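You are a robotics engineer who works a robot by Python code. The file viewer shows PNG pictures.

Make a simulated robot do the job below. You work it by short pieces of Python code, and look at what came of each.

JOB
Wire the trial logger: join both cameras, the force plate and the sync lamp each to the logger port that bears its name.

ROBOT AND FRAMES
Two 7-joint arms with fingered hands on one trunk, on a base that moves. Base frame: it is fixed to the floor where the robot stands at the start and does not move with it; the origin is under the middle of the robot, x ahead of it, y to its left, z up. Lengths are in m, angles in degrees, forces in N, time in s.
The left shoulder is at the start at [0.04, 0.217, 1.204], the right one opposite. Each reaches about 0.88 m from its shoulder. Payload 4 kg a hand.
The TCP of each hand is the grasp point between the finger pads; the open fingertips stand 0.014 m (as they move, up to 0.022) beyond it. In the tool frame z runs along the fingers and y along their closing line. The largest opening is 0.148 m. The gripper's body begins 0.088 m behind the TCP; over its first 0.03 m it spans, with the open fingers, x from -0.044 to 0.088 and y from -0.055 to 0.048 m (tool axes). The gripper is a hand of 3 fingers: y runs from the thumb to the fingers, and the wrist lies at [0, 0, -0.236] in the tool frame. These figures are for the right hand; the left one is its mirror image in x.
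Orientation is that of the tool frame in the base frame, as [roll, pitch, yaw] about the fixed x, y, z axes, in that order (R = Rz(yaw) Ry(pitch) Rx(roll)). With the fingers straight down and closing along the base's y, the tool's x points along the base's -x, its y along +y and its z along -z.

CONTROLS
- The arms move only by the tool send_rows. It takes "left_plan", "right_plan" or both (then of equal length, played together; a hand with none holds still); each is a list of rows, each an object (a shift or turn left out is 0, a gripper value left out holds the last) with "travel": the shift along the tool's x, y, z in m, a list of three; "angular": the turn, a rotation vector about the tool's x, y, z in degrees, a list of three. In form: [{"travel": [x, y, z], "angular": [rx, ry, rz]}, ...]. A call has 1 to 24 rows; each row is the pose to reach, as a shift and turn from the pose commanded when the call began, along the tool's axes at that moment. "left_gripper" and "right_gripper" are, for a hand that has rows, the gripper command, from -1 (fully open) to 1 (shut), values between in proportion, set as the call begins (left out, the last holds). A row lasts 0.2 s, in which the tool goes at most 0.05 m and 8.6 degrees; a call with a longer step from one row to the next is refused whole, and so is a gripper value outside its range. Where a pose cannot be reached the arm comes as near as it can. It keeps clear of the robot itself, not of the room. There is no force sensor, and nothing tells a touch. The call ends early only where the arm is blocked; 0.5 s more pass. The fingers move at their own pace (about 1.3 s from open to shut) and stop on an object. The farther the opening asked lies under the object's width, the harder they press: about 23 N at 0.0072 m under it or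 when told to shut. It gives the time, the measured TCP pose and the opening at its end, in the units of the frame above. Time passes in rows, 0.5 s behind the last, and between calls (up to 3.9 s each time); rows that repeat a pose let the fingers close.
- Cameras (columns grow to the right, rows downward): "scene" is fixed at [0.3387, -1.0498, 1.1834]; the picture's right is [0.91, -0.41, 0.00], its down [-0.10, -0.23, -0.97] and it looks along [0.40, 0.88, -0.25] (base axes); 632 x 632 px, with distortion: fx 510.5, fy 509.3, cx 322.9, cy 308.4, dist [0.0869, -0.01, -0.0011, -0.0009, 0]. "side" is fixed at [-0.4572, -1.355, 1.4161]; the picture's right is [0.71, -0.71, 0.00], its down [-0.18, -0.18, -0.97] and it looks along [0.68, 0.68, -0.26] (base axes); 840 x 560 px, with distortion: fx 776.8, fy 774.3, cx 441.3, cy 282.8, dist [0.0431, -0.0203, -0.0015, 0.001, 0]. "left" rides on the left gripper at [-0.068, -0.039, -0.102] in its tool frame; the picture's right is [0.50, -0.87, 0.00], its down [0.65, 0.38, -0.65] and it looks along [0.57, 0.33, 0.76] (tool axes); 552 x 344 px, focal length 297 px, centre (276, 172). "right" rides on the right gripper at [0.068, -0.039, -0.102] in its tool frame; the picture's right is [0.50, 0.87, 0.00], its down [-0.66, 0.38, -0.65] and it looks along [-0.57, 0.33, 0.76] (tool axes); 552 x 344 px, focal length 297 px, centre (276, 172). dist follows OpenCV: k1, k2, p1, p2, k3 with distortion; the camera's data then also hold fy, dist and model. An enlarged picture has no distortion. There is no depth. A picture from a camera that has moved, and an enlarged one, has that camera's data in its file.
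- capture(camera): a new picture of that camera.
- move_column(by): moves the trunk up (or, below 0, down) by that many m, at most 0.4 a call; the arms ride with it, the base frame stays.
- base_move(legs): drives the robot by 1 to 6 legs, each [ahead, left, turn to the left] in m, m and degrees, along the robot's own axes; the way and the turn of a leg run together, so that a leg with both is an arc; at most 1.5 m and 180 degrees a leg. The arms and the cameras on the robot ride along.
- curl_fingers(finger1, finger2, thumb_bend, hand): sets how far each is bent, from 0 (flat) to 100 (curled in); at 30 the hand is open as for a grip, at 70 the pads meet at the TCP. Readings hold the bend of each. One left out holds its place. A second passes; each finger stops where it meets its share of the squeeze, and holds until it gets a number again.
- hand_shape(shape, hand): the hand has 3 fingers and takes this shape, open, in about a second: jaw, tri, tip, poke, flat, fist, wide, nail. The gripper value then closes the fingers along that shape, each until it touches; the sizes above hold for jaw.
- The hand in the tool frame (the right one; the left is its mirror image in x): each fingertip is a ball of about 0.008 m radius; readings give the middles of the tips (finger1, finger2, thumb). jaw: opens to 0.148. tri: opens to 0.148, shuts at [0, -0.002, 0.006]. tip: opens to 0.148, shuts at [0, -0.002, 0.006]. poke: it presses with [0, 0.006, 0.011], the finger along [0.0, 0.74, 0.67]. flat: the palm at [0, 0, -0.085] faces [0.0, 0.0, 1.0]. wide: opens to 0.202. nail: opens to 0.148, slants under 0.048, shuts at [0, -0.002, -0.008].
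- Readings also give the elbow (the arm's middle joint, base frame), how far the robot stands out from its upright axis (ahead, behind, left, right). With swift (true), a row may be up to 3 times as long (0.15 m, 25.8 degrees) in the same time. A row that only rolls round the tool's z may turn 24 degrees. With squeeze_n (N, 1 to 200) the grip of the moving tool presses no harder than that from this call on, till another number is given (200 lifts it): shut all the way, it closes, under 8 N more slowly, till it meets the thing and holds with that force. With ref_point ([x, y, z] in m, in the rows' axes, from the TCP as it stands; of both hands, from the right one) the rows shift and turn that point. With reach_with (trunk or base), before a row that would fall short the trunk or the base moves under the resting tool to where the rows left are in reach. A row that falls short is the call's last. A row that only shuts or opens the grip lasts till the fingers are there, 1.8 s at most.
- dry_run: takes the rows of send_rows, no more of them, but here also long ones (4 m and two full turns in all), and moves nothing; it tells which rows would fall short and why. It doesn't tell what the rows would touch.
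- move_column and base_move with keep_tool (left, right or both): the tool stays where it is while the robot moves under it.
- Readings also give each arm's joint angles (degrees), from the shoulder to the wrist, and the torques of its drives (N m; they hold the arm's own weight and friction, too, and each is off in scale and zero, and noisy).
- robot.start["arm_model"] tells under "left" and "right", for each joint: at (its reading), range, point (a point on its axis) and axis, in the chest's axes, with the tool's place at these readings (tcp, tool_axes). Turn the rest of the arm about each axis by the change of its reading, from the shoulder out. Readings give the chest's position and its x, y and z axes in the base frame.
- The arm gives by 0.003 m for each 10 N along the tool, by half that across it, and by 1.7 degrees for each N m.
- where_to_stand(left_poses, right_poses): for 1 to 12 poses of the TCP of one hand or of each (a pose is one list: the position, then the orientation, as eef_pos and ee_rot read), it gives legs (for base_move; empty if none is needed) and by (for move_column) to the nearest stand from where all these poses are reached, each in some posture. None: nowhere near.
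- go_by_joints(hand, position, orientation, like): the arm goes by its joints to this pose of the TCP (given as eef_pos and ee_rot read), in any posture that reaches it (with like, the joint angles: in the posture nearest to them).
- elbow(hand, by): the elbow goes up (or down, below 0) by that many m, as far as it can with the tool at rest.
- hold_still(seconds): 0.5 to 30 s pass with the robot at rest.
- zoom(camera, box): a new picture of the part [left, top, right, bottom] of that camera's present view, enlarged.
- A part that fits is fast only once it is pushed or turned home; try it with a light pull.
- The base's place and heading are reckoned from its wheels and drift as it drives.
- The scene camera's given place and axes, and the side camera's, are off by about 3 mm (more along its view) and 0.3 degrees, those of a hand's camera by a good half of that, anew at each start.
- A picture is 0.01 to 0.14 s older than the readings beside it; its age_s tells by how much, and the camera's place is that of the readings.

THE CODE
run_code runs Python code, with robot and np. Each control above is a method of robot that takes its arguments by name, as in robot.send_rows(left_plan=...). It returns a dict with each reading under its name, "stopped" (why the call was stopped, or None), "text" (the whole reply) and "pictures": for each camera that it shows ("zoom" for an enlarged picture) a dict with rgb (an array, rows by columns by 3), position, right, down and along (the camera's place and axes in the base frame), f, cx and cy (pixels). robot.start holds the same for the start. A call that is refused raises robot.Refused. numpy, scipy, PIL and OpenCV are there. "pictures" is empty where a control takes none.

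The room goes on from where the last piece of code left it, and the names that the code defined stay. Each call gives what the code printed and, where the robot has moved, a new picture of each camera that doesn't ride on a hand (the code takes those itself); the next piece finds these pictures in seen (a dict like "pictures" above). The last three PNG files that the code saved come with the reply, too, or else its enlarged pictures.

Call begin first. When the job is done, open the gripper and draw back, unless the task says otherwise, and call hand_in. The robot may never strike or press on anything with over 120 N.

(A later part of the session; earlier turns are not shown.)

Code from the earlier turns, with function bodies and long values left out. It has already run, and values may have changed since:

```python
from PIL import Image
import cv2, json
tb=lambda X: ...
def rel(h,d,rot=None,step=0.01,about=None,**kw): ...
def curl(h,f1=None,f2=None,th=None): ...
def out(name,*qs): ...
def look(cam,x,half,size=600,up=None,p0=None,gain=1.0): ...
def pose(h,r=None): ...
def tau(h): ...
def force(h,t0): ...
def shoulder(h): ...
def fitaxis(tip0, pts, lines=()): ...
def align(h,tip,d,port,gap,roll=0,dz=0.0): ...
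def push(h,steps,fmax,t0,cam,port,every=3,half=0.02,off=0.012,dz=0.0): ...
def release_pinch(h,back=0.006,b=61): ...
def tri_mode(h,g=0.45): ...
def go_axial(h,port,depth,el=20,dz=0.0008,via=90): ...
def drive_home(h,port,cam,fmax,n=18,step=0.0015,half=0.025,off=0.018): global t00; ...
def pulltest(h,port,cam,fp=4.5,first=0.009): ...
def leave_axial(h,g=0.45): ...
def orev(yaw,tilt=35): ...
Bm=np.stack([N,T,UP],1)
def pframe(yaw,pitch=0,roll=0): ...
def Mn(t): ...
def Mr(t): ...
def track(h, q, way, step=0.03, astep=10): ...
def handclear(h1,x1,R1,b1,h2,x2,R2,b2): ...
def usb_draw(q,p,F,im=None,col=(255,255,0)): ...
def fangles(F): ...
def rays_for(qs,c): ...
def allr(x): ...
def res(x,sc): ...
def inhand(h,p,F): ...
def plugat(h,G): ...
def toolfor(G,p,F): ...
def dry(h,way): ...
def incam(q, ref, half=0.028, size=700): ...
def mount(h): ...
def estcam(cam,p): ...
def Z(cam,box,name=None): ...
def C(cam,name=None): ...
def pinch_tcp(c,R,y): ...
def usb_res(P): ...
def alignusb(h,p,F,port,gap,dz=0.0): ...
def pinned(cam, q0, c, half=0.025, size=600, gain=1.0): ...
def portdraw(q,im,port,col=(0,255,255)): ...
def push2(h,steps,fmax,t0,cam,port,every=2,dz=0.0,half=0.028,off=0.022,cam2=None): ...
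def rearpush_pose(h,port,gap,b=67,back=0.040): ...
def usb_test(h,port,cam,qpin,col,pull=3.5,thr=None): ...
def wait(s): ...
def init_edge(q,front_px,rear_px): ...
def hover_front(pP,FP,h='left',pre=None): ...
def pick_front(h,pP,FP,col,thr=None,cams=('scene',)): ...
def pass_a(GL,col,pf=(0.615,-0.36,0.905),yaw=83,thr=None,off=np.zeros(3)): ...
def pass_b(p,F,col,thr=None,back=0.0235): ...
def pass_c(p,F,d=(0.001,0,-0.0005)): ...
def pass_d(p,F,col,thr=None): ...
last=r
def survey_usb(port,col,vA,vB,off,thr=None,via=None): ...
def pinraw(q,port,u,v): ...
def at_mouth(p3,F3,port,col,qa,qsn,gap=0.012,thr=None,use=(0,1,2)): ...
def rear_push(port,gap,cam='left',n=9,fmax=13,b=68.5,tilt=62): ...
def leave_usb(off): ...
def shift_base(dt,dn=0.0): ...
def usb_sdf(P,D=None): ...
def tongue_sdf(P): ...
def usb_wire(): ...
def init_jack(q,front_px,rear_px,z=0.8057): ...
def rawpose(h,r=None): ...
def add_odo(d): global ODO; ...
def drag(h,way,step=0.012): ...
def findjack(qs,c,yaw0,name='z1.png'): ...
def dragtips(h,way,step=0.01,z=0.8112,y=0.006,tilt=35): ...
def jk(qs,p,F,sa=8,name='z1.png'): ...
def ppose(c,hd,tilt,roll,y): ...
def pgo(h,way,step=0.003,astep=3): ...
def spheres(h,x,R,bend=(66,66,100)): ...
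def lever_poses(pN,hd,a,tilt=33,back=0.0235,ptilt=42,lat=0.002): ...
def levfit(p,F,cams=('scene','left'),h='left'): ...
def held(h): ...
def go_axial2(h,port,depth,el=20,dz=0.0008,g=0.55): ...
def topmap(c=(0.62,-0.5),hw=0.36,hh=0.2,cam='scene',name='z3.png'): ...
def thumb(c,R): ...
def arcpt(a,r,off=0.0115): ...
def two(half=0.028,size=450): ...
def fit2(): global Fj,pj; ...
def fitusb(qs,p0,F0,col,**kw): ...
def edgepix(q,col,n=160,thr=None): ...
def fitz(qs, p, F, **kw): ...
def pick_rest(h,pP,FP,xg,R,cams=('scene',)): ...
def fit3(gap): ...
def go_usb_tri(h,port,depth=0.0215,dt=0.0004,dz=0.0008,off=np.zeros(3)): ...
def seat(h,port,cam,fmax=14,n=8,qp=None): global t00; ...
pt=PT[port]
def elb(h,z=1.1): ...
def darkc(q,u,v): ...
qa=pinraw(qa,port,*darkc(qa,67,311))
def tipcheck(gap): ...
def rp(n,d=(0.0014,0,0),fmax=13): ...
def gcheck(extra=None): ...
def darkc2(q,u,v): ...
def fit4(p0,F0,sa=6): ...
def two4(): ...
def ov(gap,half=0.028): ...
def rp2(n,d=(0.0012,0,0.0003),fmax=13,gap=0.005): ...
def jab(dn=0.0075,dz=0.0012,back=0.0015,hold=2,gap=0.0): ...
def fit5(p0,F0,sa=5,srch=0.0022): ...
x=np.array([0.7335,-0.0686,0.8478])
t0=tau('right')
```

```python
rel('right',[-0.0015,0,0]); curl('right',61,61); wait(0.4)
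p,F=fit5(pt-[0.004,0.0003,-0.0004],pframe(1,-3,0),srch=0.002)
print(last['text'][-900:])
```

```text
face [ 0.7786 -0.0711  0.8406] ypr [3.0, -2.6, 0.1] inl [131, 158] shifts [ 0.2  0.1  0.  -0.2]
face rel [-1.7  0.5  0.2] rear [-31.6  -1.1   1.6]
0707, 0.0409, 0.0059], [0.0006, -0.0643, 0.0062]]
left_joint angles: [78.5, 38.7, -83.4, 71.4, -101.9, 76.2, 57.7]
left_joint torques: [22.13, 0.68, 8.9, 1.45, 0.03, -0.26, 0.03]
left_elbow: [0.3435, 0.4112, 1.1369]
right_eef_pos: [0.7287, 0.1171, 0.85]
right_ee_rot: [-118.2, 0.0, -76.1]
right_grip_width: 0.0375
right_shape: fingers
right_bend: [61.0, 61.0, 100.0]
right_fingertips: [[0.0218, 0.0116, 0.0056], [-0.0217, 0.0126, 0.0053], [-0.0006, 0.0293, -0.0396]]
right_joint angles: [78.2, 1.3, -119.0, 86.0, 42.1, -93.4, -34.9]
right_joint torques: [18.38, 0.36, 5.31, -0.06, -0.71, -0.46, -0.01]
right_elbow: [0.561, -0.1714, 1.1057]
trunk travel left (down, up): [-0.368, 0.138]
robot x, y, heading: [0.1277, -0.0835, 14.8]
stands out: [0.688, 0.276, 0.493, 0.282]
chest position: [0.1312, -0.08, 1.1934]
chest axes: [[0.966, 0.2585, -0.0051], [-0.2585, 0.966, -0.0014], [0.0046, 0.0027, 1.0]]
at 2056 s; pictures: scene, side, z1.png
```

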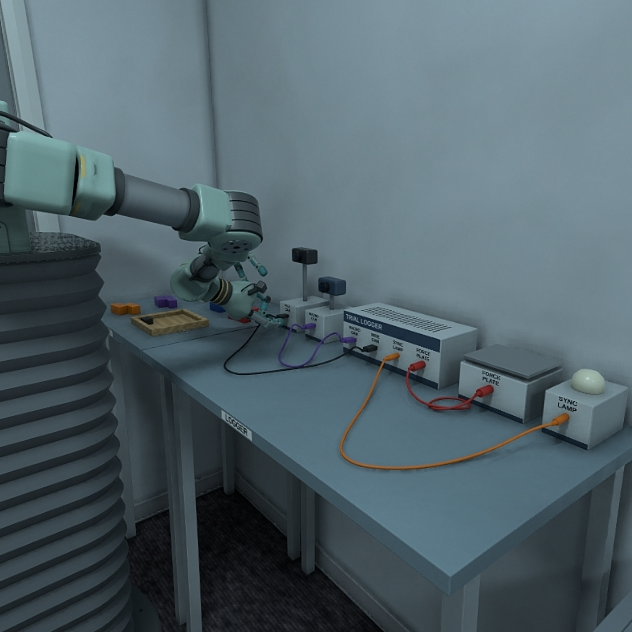

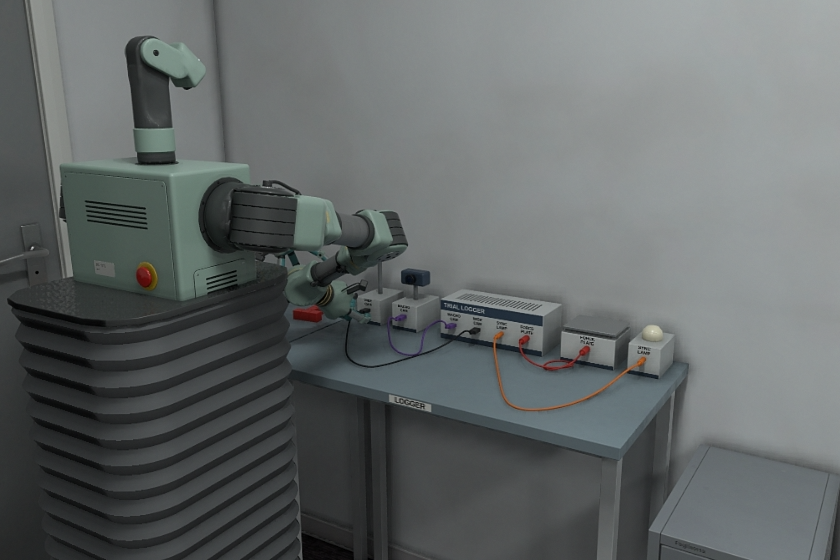

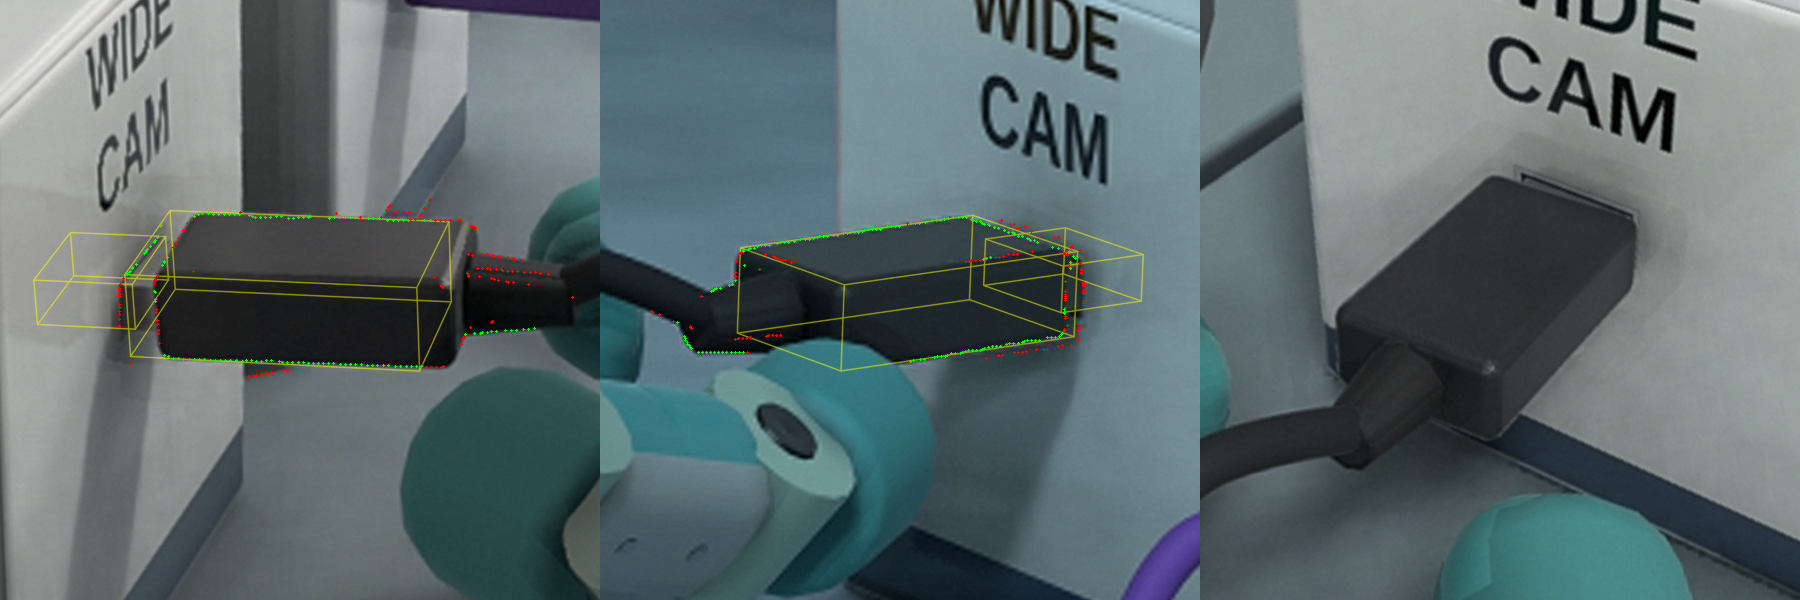

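```python
x=np.array([0.7420,-0.0696,0.8528]); rel('right',x-tb(pose('right')[0]),step=0.003); t0=tau('right')
curl('right',70,70); wait(0.8); print(force('right',t0),last['right_fingertips'][:2],last['right_bend'],tb(rawpose('right')[0]).round(4)); ov(0.004)
```

```text
[-3.8 -0.4 -1.1] [[0.0137, 0.0053, 0.0097], [-0.0129, 0.0047, 0.0087]] [66.0, 66.0, 100.0] [ 0.7395 -0.0704  0.8521]
at 2058 s; pictures: scene, side, z1.png
```

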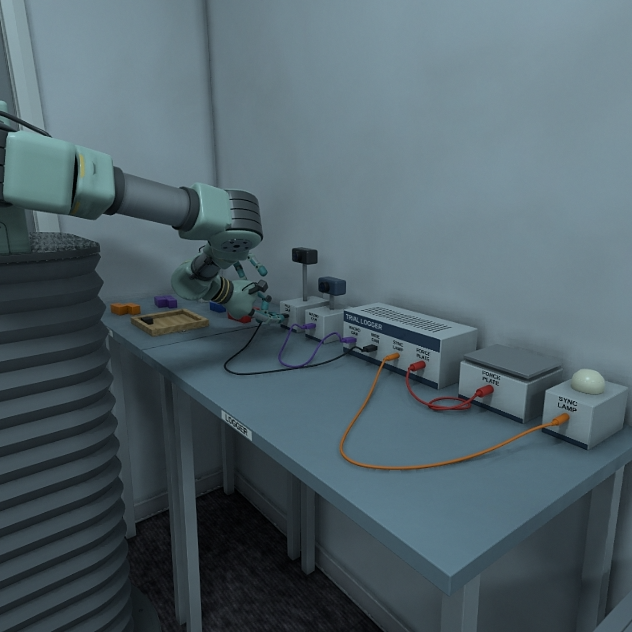

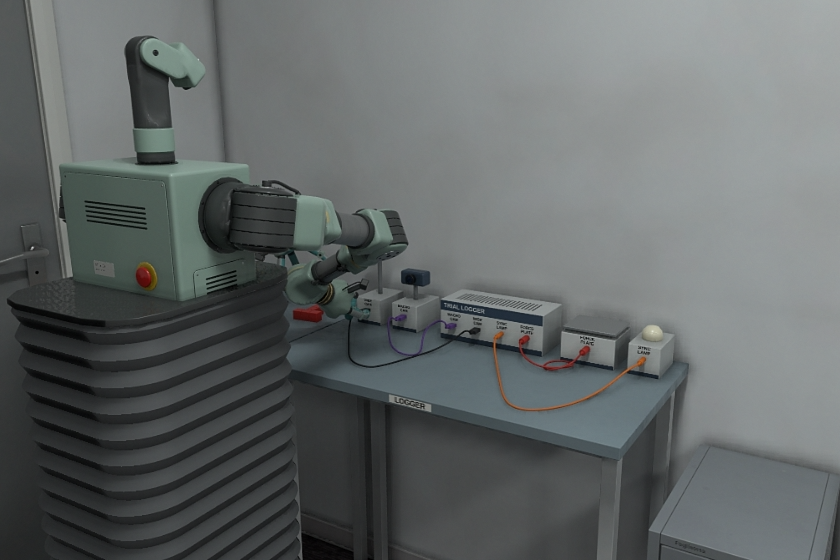

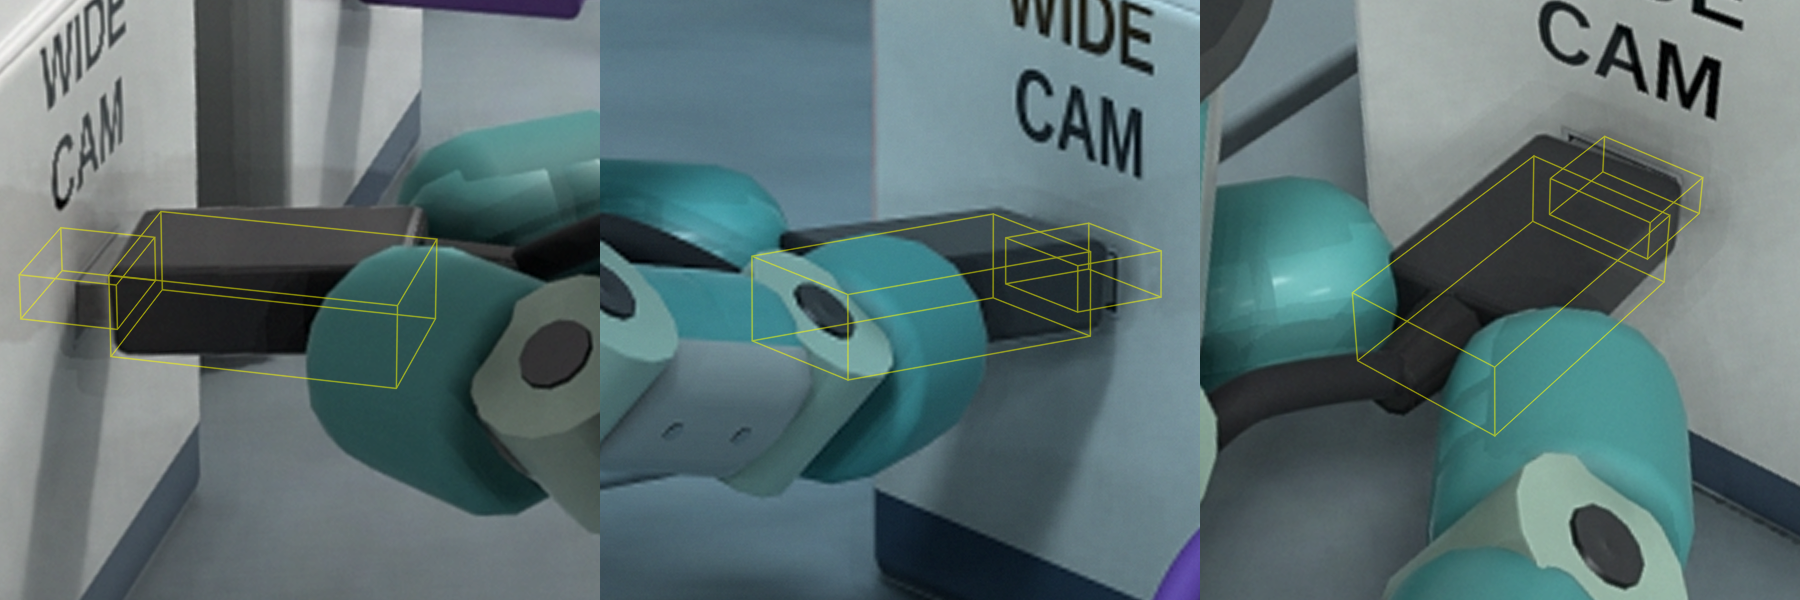

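```python
rp2(3,d=(0.0004,0.0003,-0.001),gap=0.004)
```

```text
0 [-4.9 -1.7  0.1] [ 0.7405 -0.07    0.8522] [ 0.7424 -0.0693  0.8518] [[0.0137, 0.0053, 0.0097], [-0.0129, 0.0047, 0.0087]]
1 [-6.4 -2.2  0.6] [ 0.7401 -0.07    0.8511] [ 0.7428 -0.069   0.8508] [[0.0137, 0.0053, 0.0097], [-0.0129, 0.0047, 0.0087]]
2 [-7.4 -2.3  0.7] [ 0.7408 -0.0694  0.8491] [ 0.7432 -0.0687  0.8498] [[0.0137, 0.0053, 0.0097], [-0.0129, 0.0047, 0.0087]]
at 2060 s; pictures: scene, side, z1.png
```

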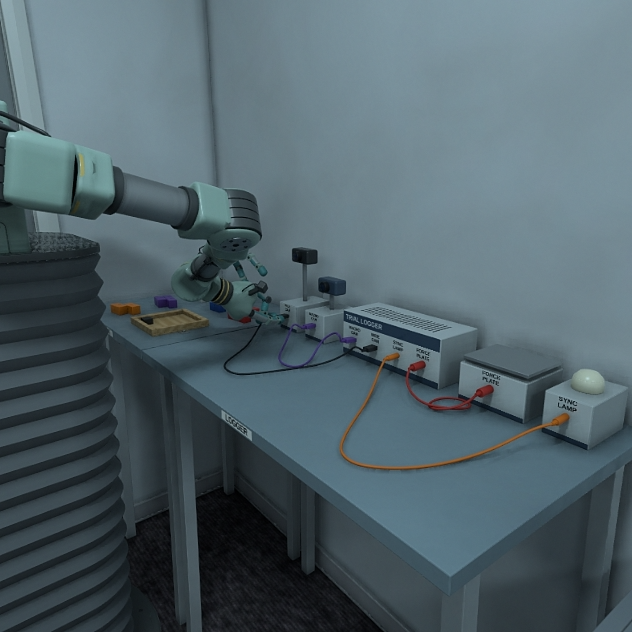

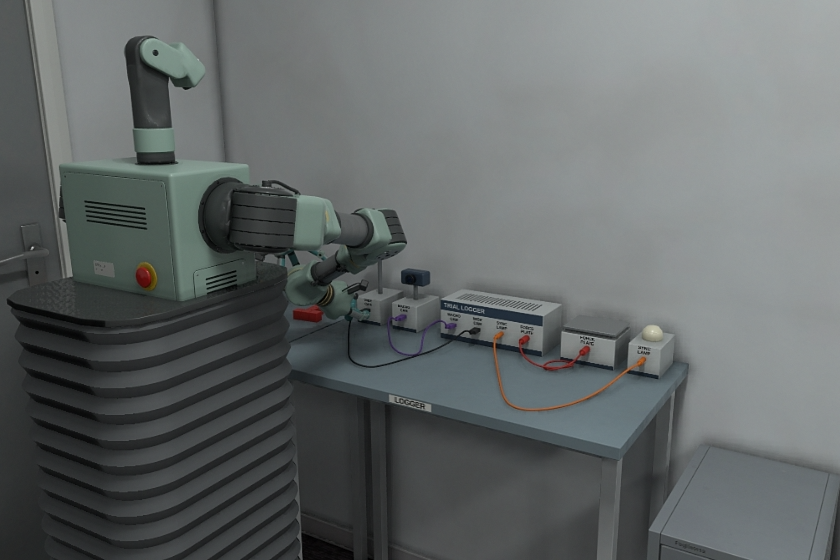

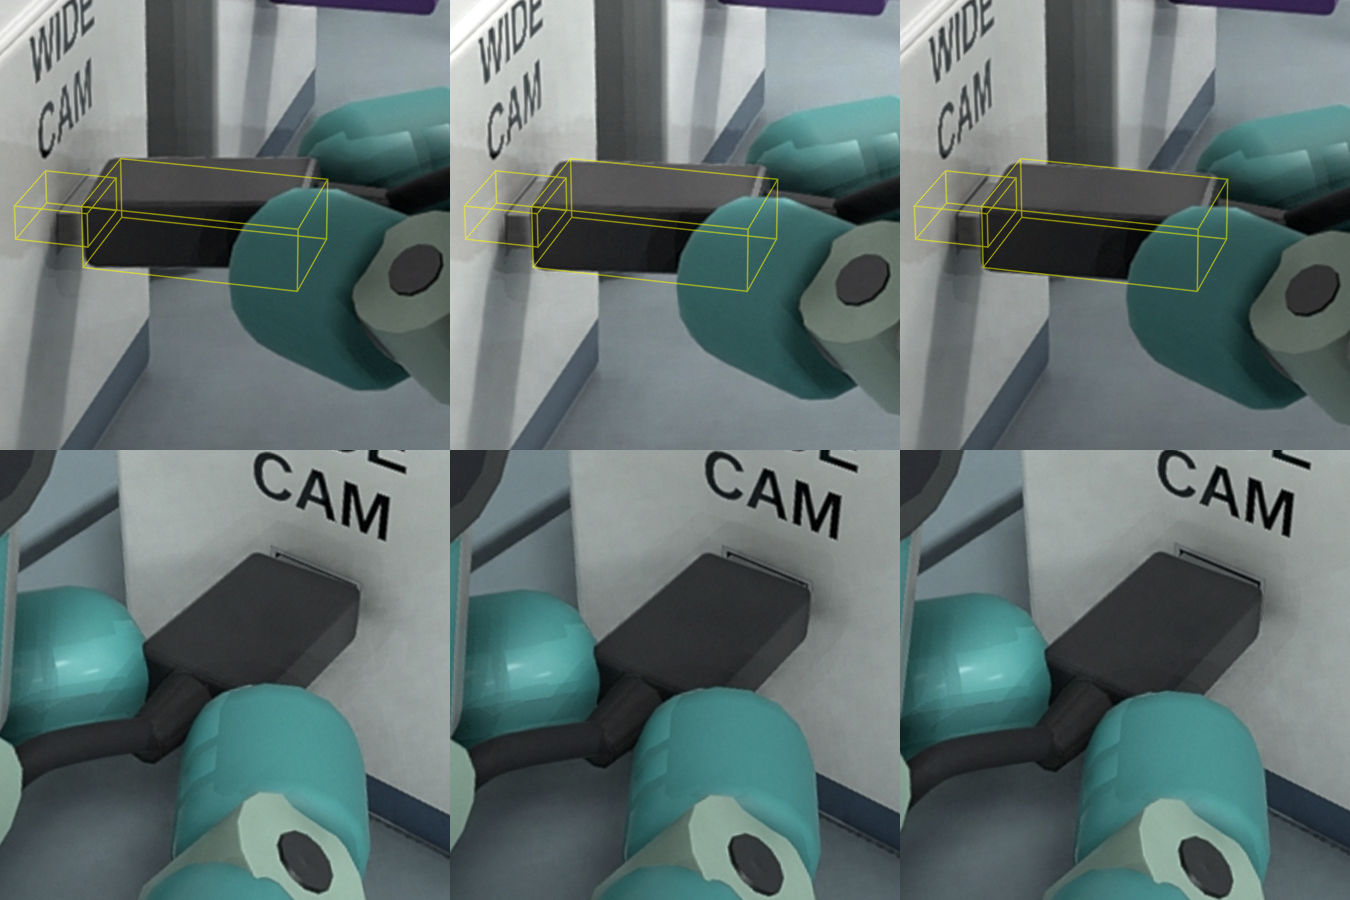

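```python
rp2(4,d=(0.001,0.0,0.0),gap=0.0,fmax=16)
```

```text
0 [-6.7 -2.2 -0.4] [ 0.741  -0.0695  0.8489] [ 0.7442 -0.0687  0.8498] [[0.0137, 0.0053, 0.0097], [-0.0129, 0.0047, 0.0087]]
1 [-8.5 -3.2  0.3] [ 0.7413 -0.0684  0.8491] [ 0.7452 -0.0687  0.8498] [[0.0137, 0.0052, 0.0088], [-0.0115, 0.0047, 0.0095]]
2 [-6.1 -1.9 -1.5] [ 0.7424 -0.069   0.8492] [ 0.7462 -0.0687  0.8498] [[0.0137, 0.0052, 0.0088], [-0.0115, 0.0047, 0.0095]]
3 [-9.1 -2.8  0.2] [ 0.7436 -0.0699  0.8492] [ 0.7472 -0.0687  0.8498] [[0.0137, 0.0052, 0.0088], [-0.0115, 0.0047, 0.0095]]
at 2062 s; pictures: scene, side, z1.png
```

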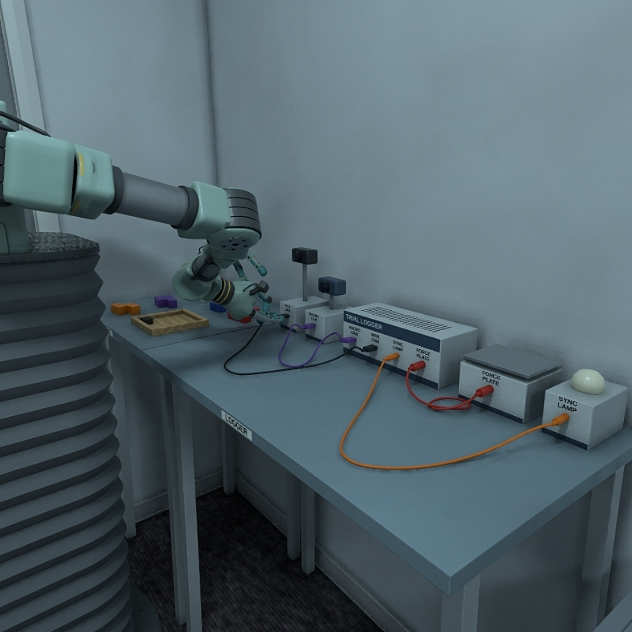

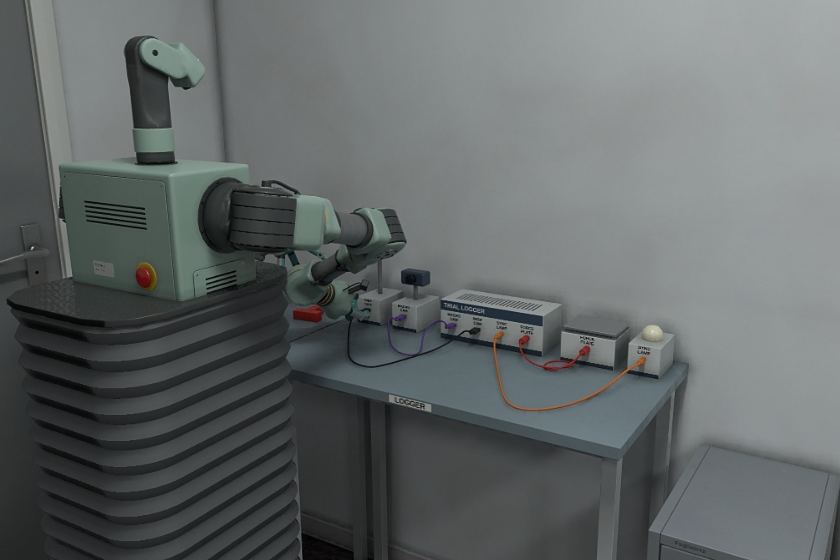

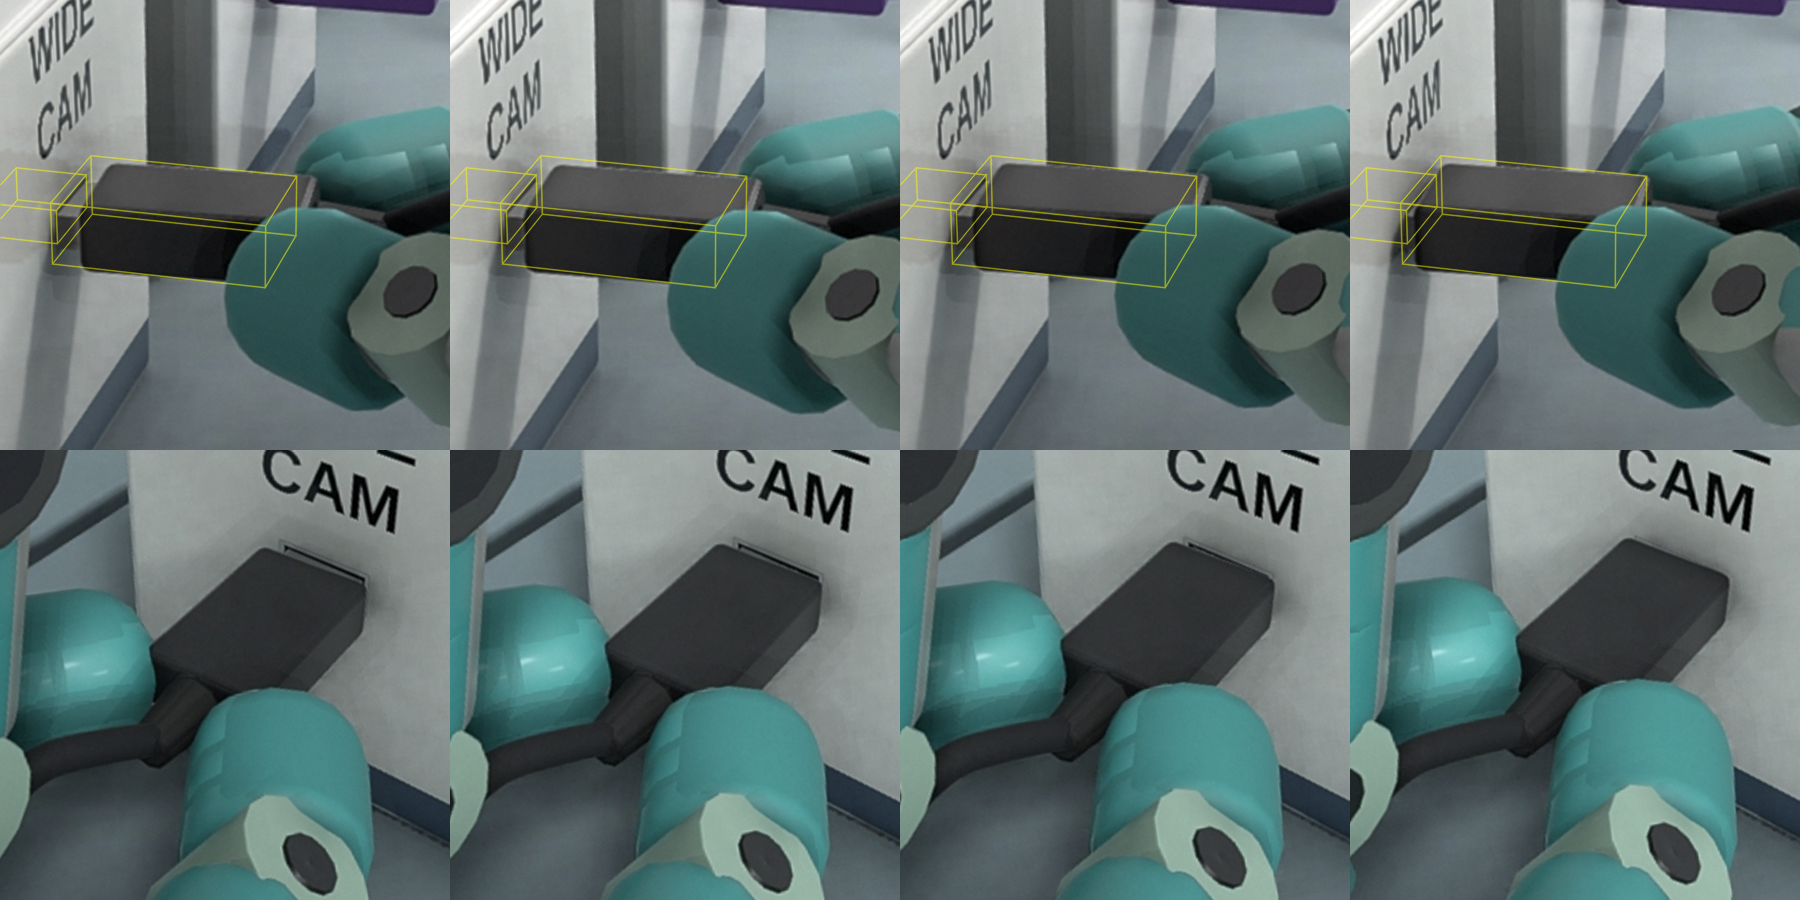

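```python
rp2(4,d=(0.001,0.0,0.0),gap=0.0,fmax=13.5)
```

```text
0 [-9.7 -3.   0. ] [ 0.744  -0.0696  0.8489] [ 0.7482 -0.0687  0.8498] [[0.0137, 0.0052, 0.0088], [-0.0115, 0.0047, 0.0095]]
1 [-11.1  -1.9   0.3] [ 0.7436 -0.0693  0.8504] [ 0.7492 -0.0687  0.8498] [[0.0137, 0.0052, 0.0088], [-0.0115, 0.0047, 0.0095]]
2 [-12.7  -3.1   1. ] [ 0.7438 -0.0692  0.8503] [ 0.7502 -0.0687  0.8498] [[0.0145, 0.0063, 0.0092], [-0.0128, 0.0049, 0.0091]]
3 [-12.8  -2.2  -0. ] [ 0.7442 -0.0682  0.8488] [ 0.7512 -0.0687  0.8498] [[0.0145, 0.0063, 0.0092], [-0.0128, 0.0049, 0.0091]]
at 2063 s; pictures: scene, side, z1.png
```

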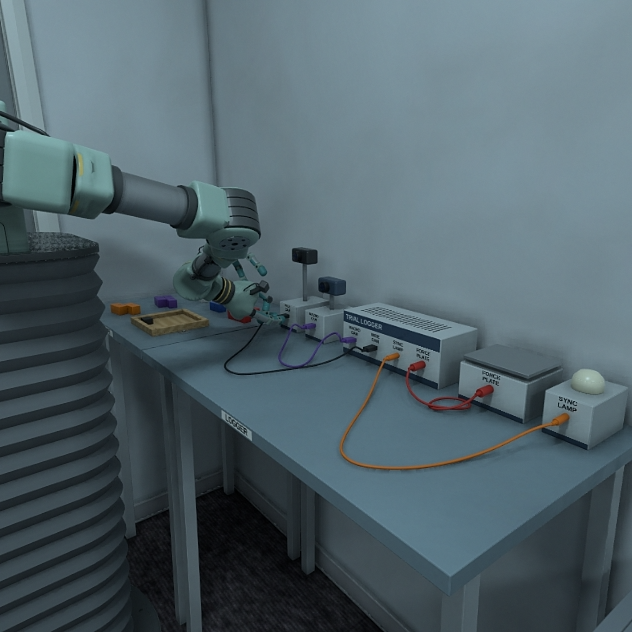

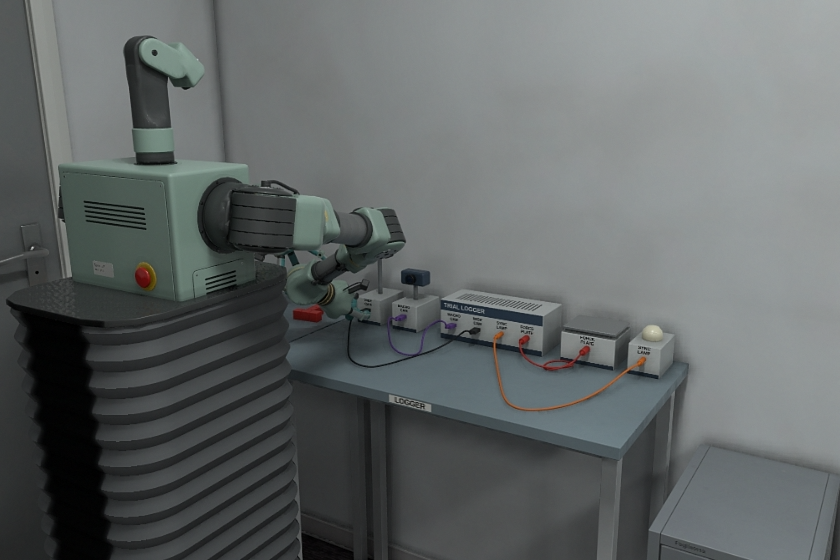

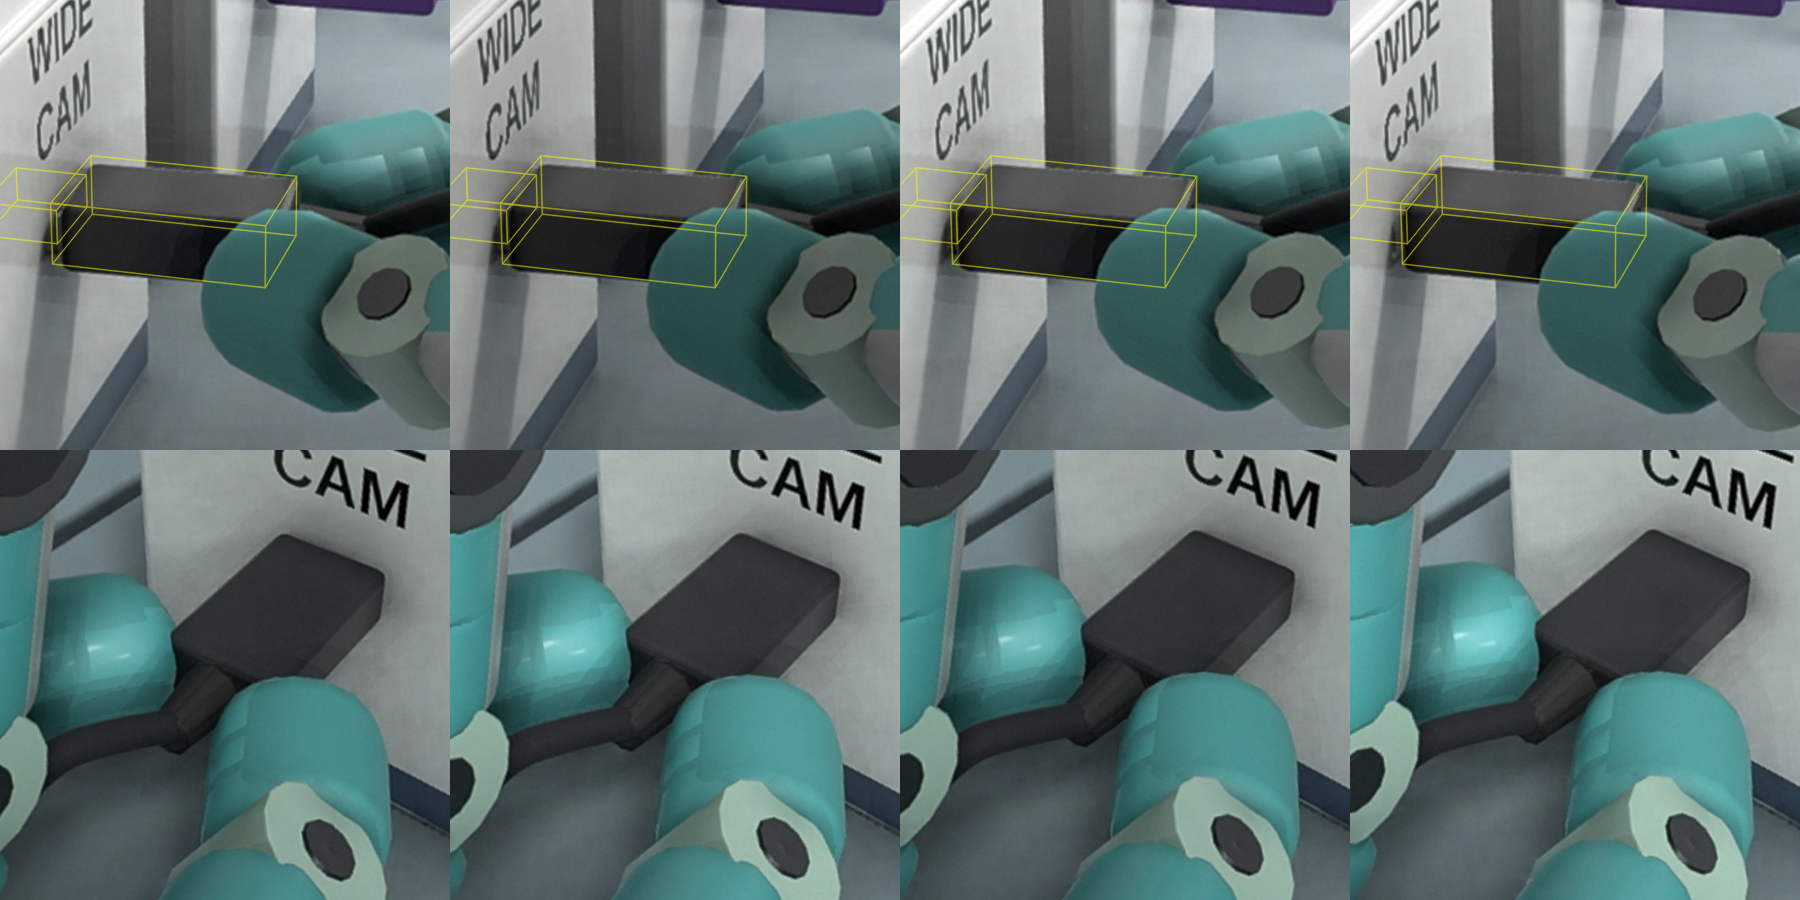

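```python
rel('right',[-0.004,0,0]); print(force('right',t0)); curl('right',61,61); wait(0.4); rel('right',[-0.012,0,0],step=0.006)
p,F=fit5(pt-[0.0003,0,0],pframe(1,0,0),srch=0.002)
```

```text
[-7.5 -0.4 -0.2]
face [ 0.7801 -0.0712  0.8401] ypr [1.3, 0.3, 2.1] inl [174, 181] shifts [-0.3 -0.2 -0.3  0.2]
face rel [-0.1  0.3 -0.3] rear [-30.1  -0.4  -0.4]
at 2066 s; pictures: scene, side, z1.png
```

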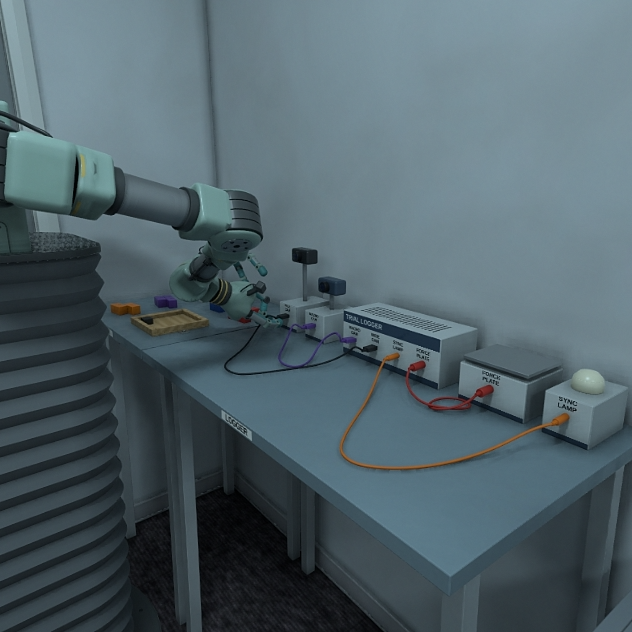

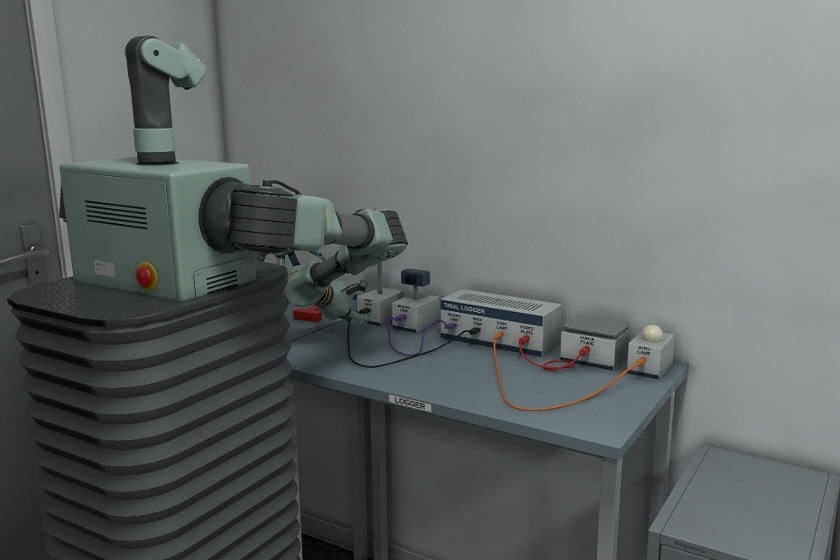

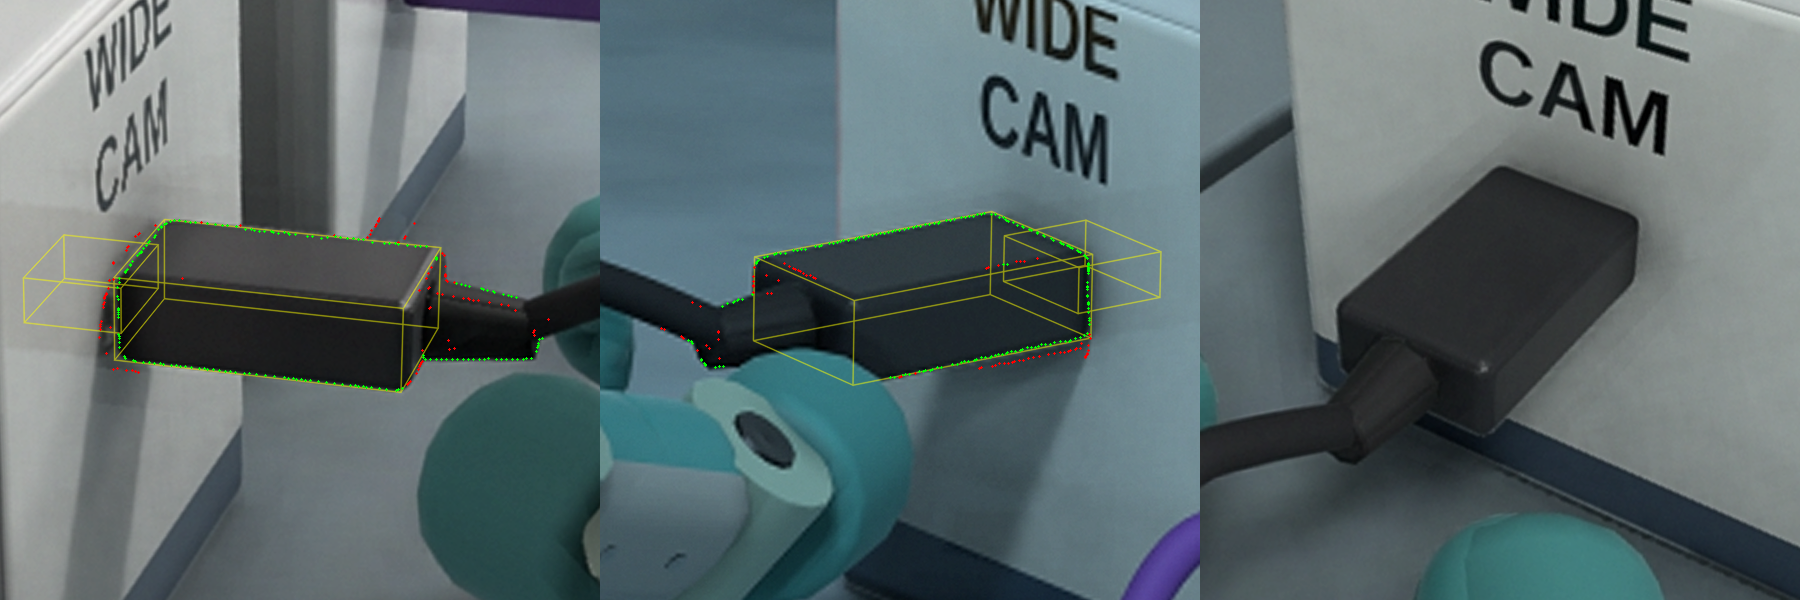

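```python
c=pt-[0.08,0,0.005]
out('z1.png',look('left',c,0.08,600,gain=1.4),look('scene',c,0.08,600,gain=1.6),look('side',c,0.08,600,gain=1.6))
out('z2.png',cv2.resize(C('right')['rgb'],None,fx=2,fy=2))
```

```text
at 2066 s; pictures: z1.png, z2.png
```

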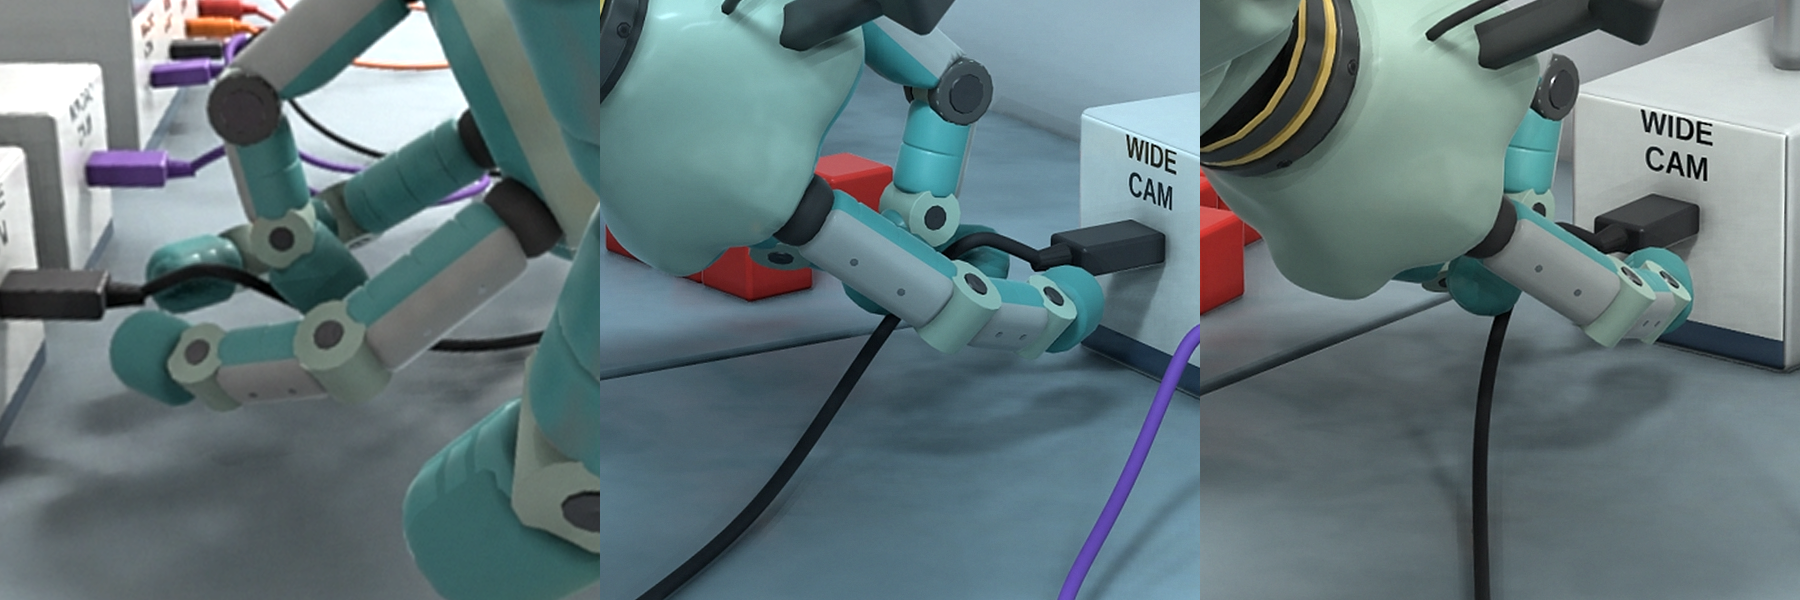

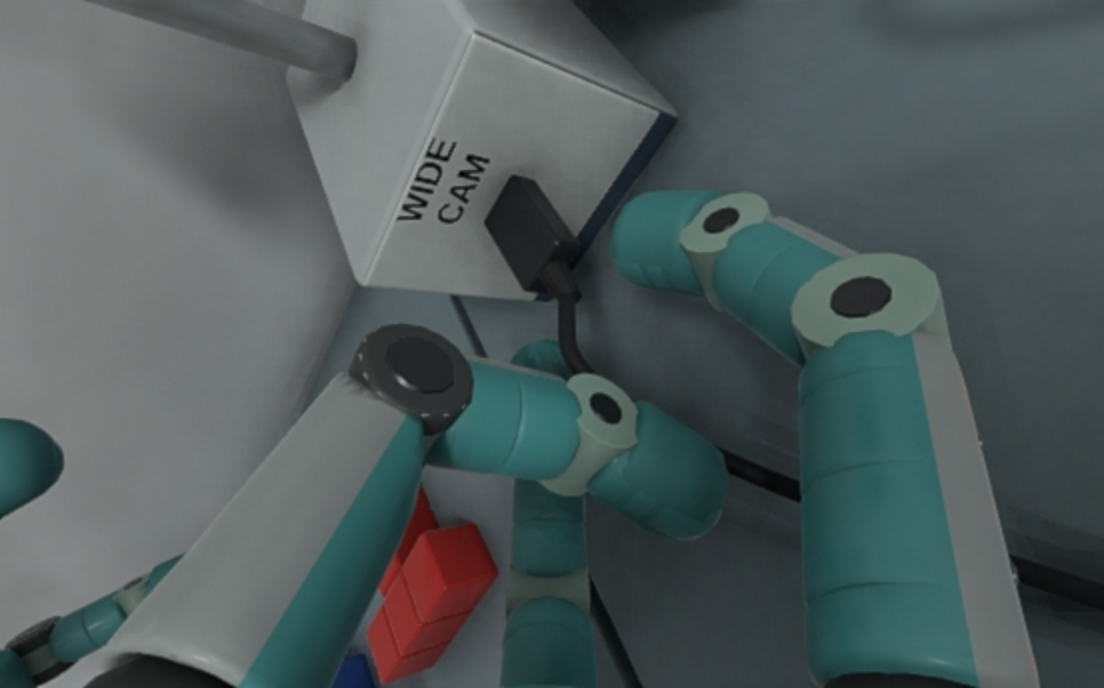

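```python
def pull_usb(x,pull=3.5,press=7):
    global t0
    h='right'; rel(h,np.array(x)-tb(pose(h)[0]),step=0.004); t0=tau(h); curl(h,70,70); wait(0.8); print('closed',force(h,t0),last['right_fingertips'][:2])
    V=lambda: usb_draw(pinned('left',qa,pt-[0.016,0,0],0.024,450,gain=1.4),pt,Bm)
    ims=[V()]
    for i in range(9):
        rel(h,[-0.0011,0,0]); F=force(h,t0); print('pull',F,tb(rawpose(h)[0])[0].round(4),tb(pose(h)[0])[0].round(4))
        if F[0]>pull: break
    ims.append(V())
    for i in range(9):
        rel(h,[0.0014,0,0]); F=force(h,t0); print('press',F)
        if F[0]<-press: break
    ims.append(V())
    rel(h,[-0.002,0,0]); curl(h,61,61); wait(0.4); rel(h,[-0.016,0,0],step=0.006)
    ims.append(V()); out('z2.png',*ims)
pull_usb([0.7520,-0.0692,0.8508])
p,F=fit5(pt-[0.0003,0,0],pframe(1,0,0),srch=0.002)
```

```text
closed [-3.2  0.5 -0.7] [[0.0129, 0.0062, 0.0096], [-0.0159, 0.0075, 0.0097]]
pull [-2.3  0.8 -0.9] 0.7502 0.7509
pull [ 1.1  1.1 -1.8] 0.7487 0.7498
pull [-0.7  0.5 -0.7] 0.7487 0.7487
pull [ 3.2  1.8 -2.4] 0.7483 0.7476
pull [ 6.8  2.1 -3. ] 0.7466 0.7465
press [ 1.5 -0.1 -1. ]
press [-0.8  0.5 -1.6]
press [-1.9  0.8 -0.6]
press [-5.   0.1 -0.1]
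press [-6.6 -0.6  0.1]
press [-6.4 -0.5 -0.5]
press [-5.5 -0.9 -1.2]
press [-5.7  0.1 -0.9]
press [-7.5 -0.4 -0. ]
face [ 0.7803 -0.0711  0.8401] ypr [0.6, -0.5, -1.7] inl [171, 169] shifts [-0.3 -0.3 -0.3  0.3]
face rel [ 0.1  0.5 -0.3] rear [-29.9   0.2  -0. ]
at 2080 s; pictures: scene, side, z2.png, z1.png
```

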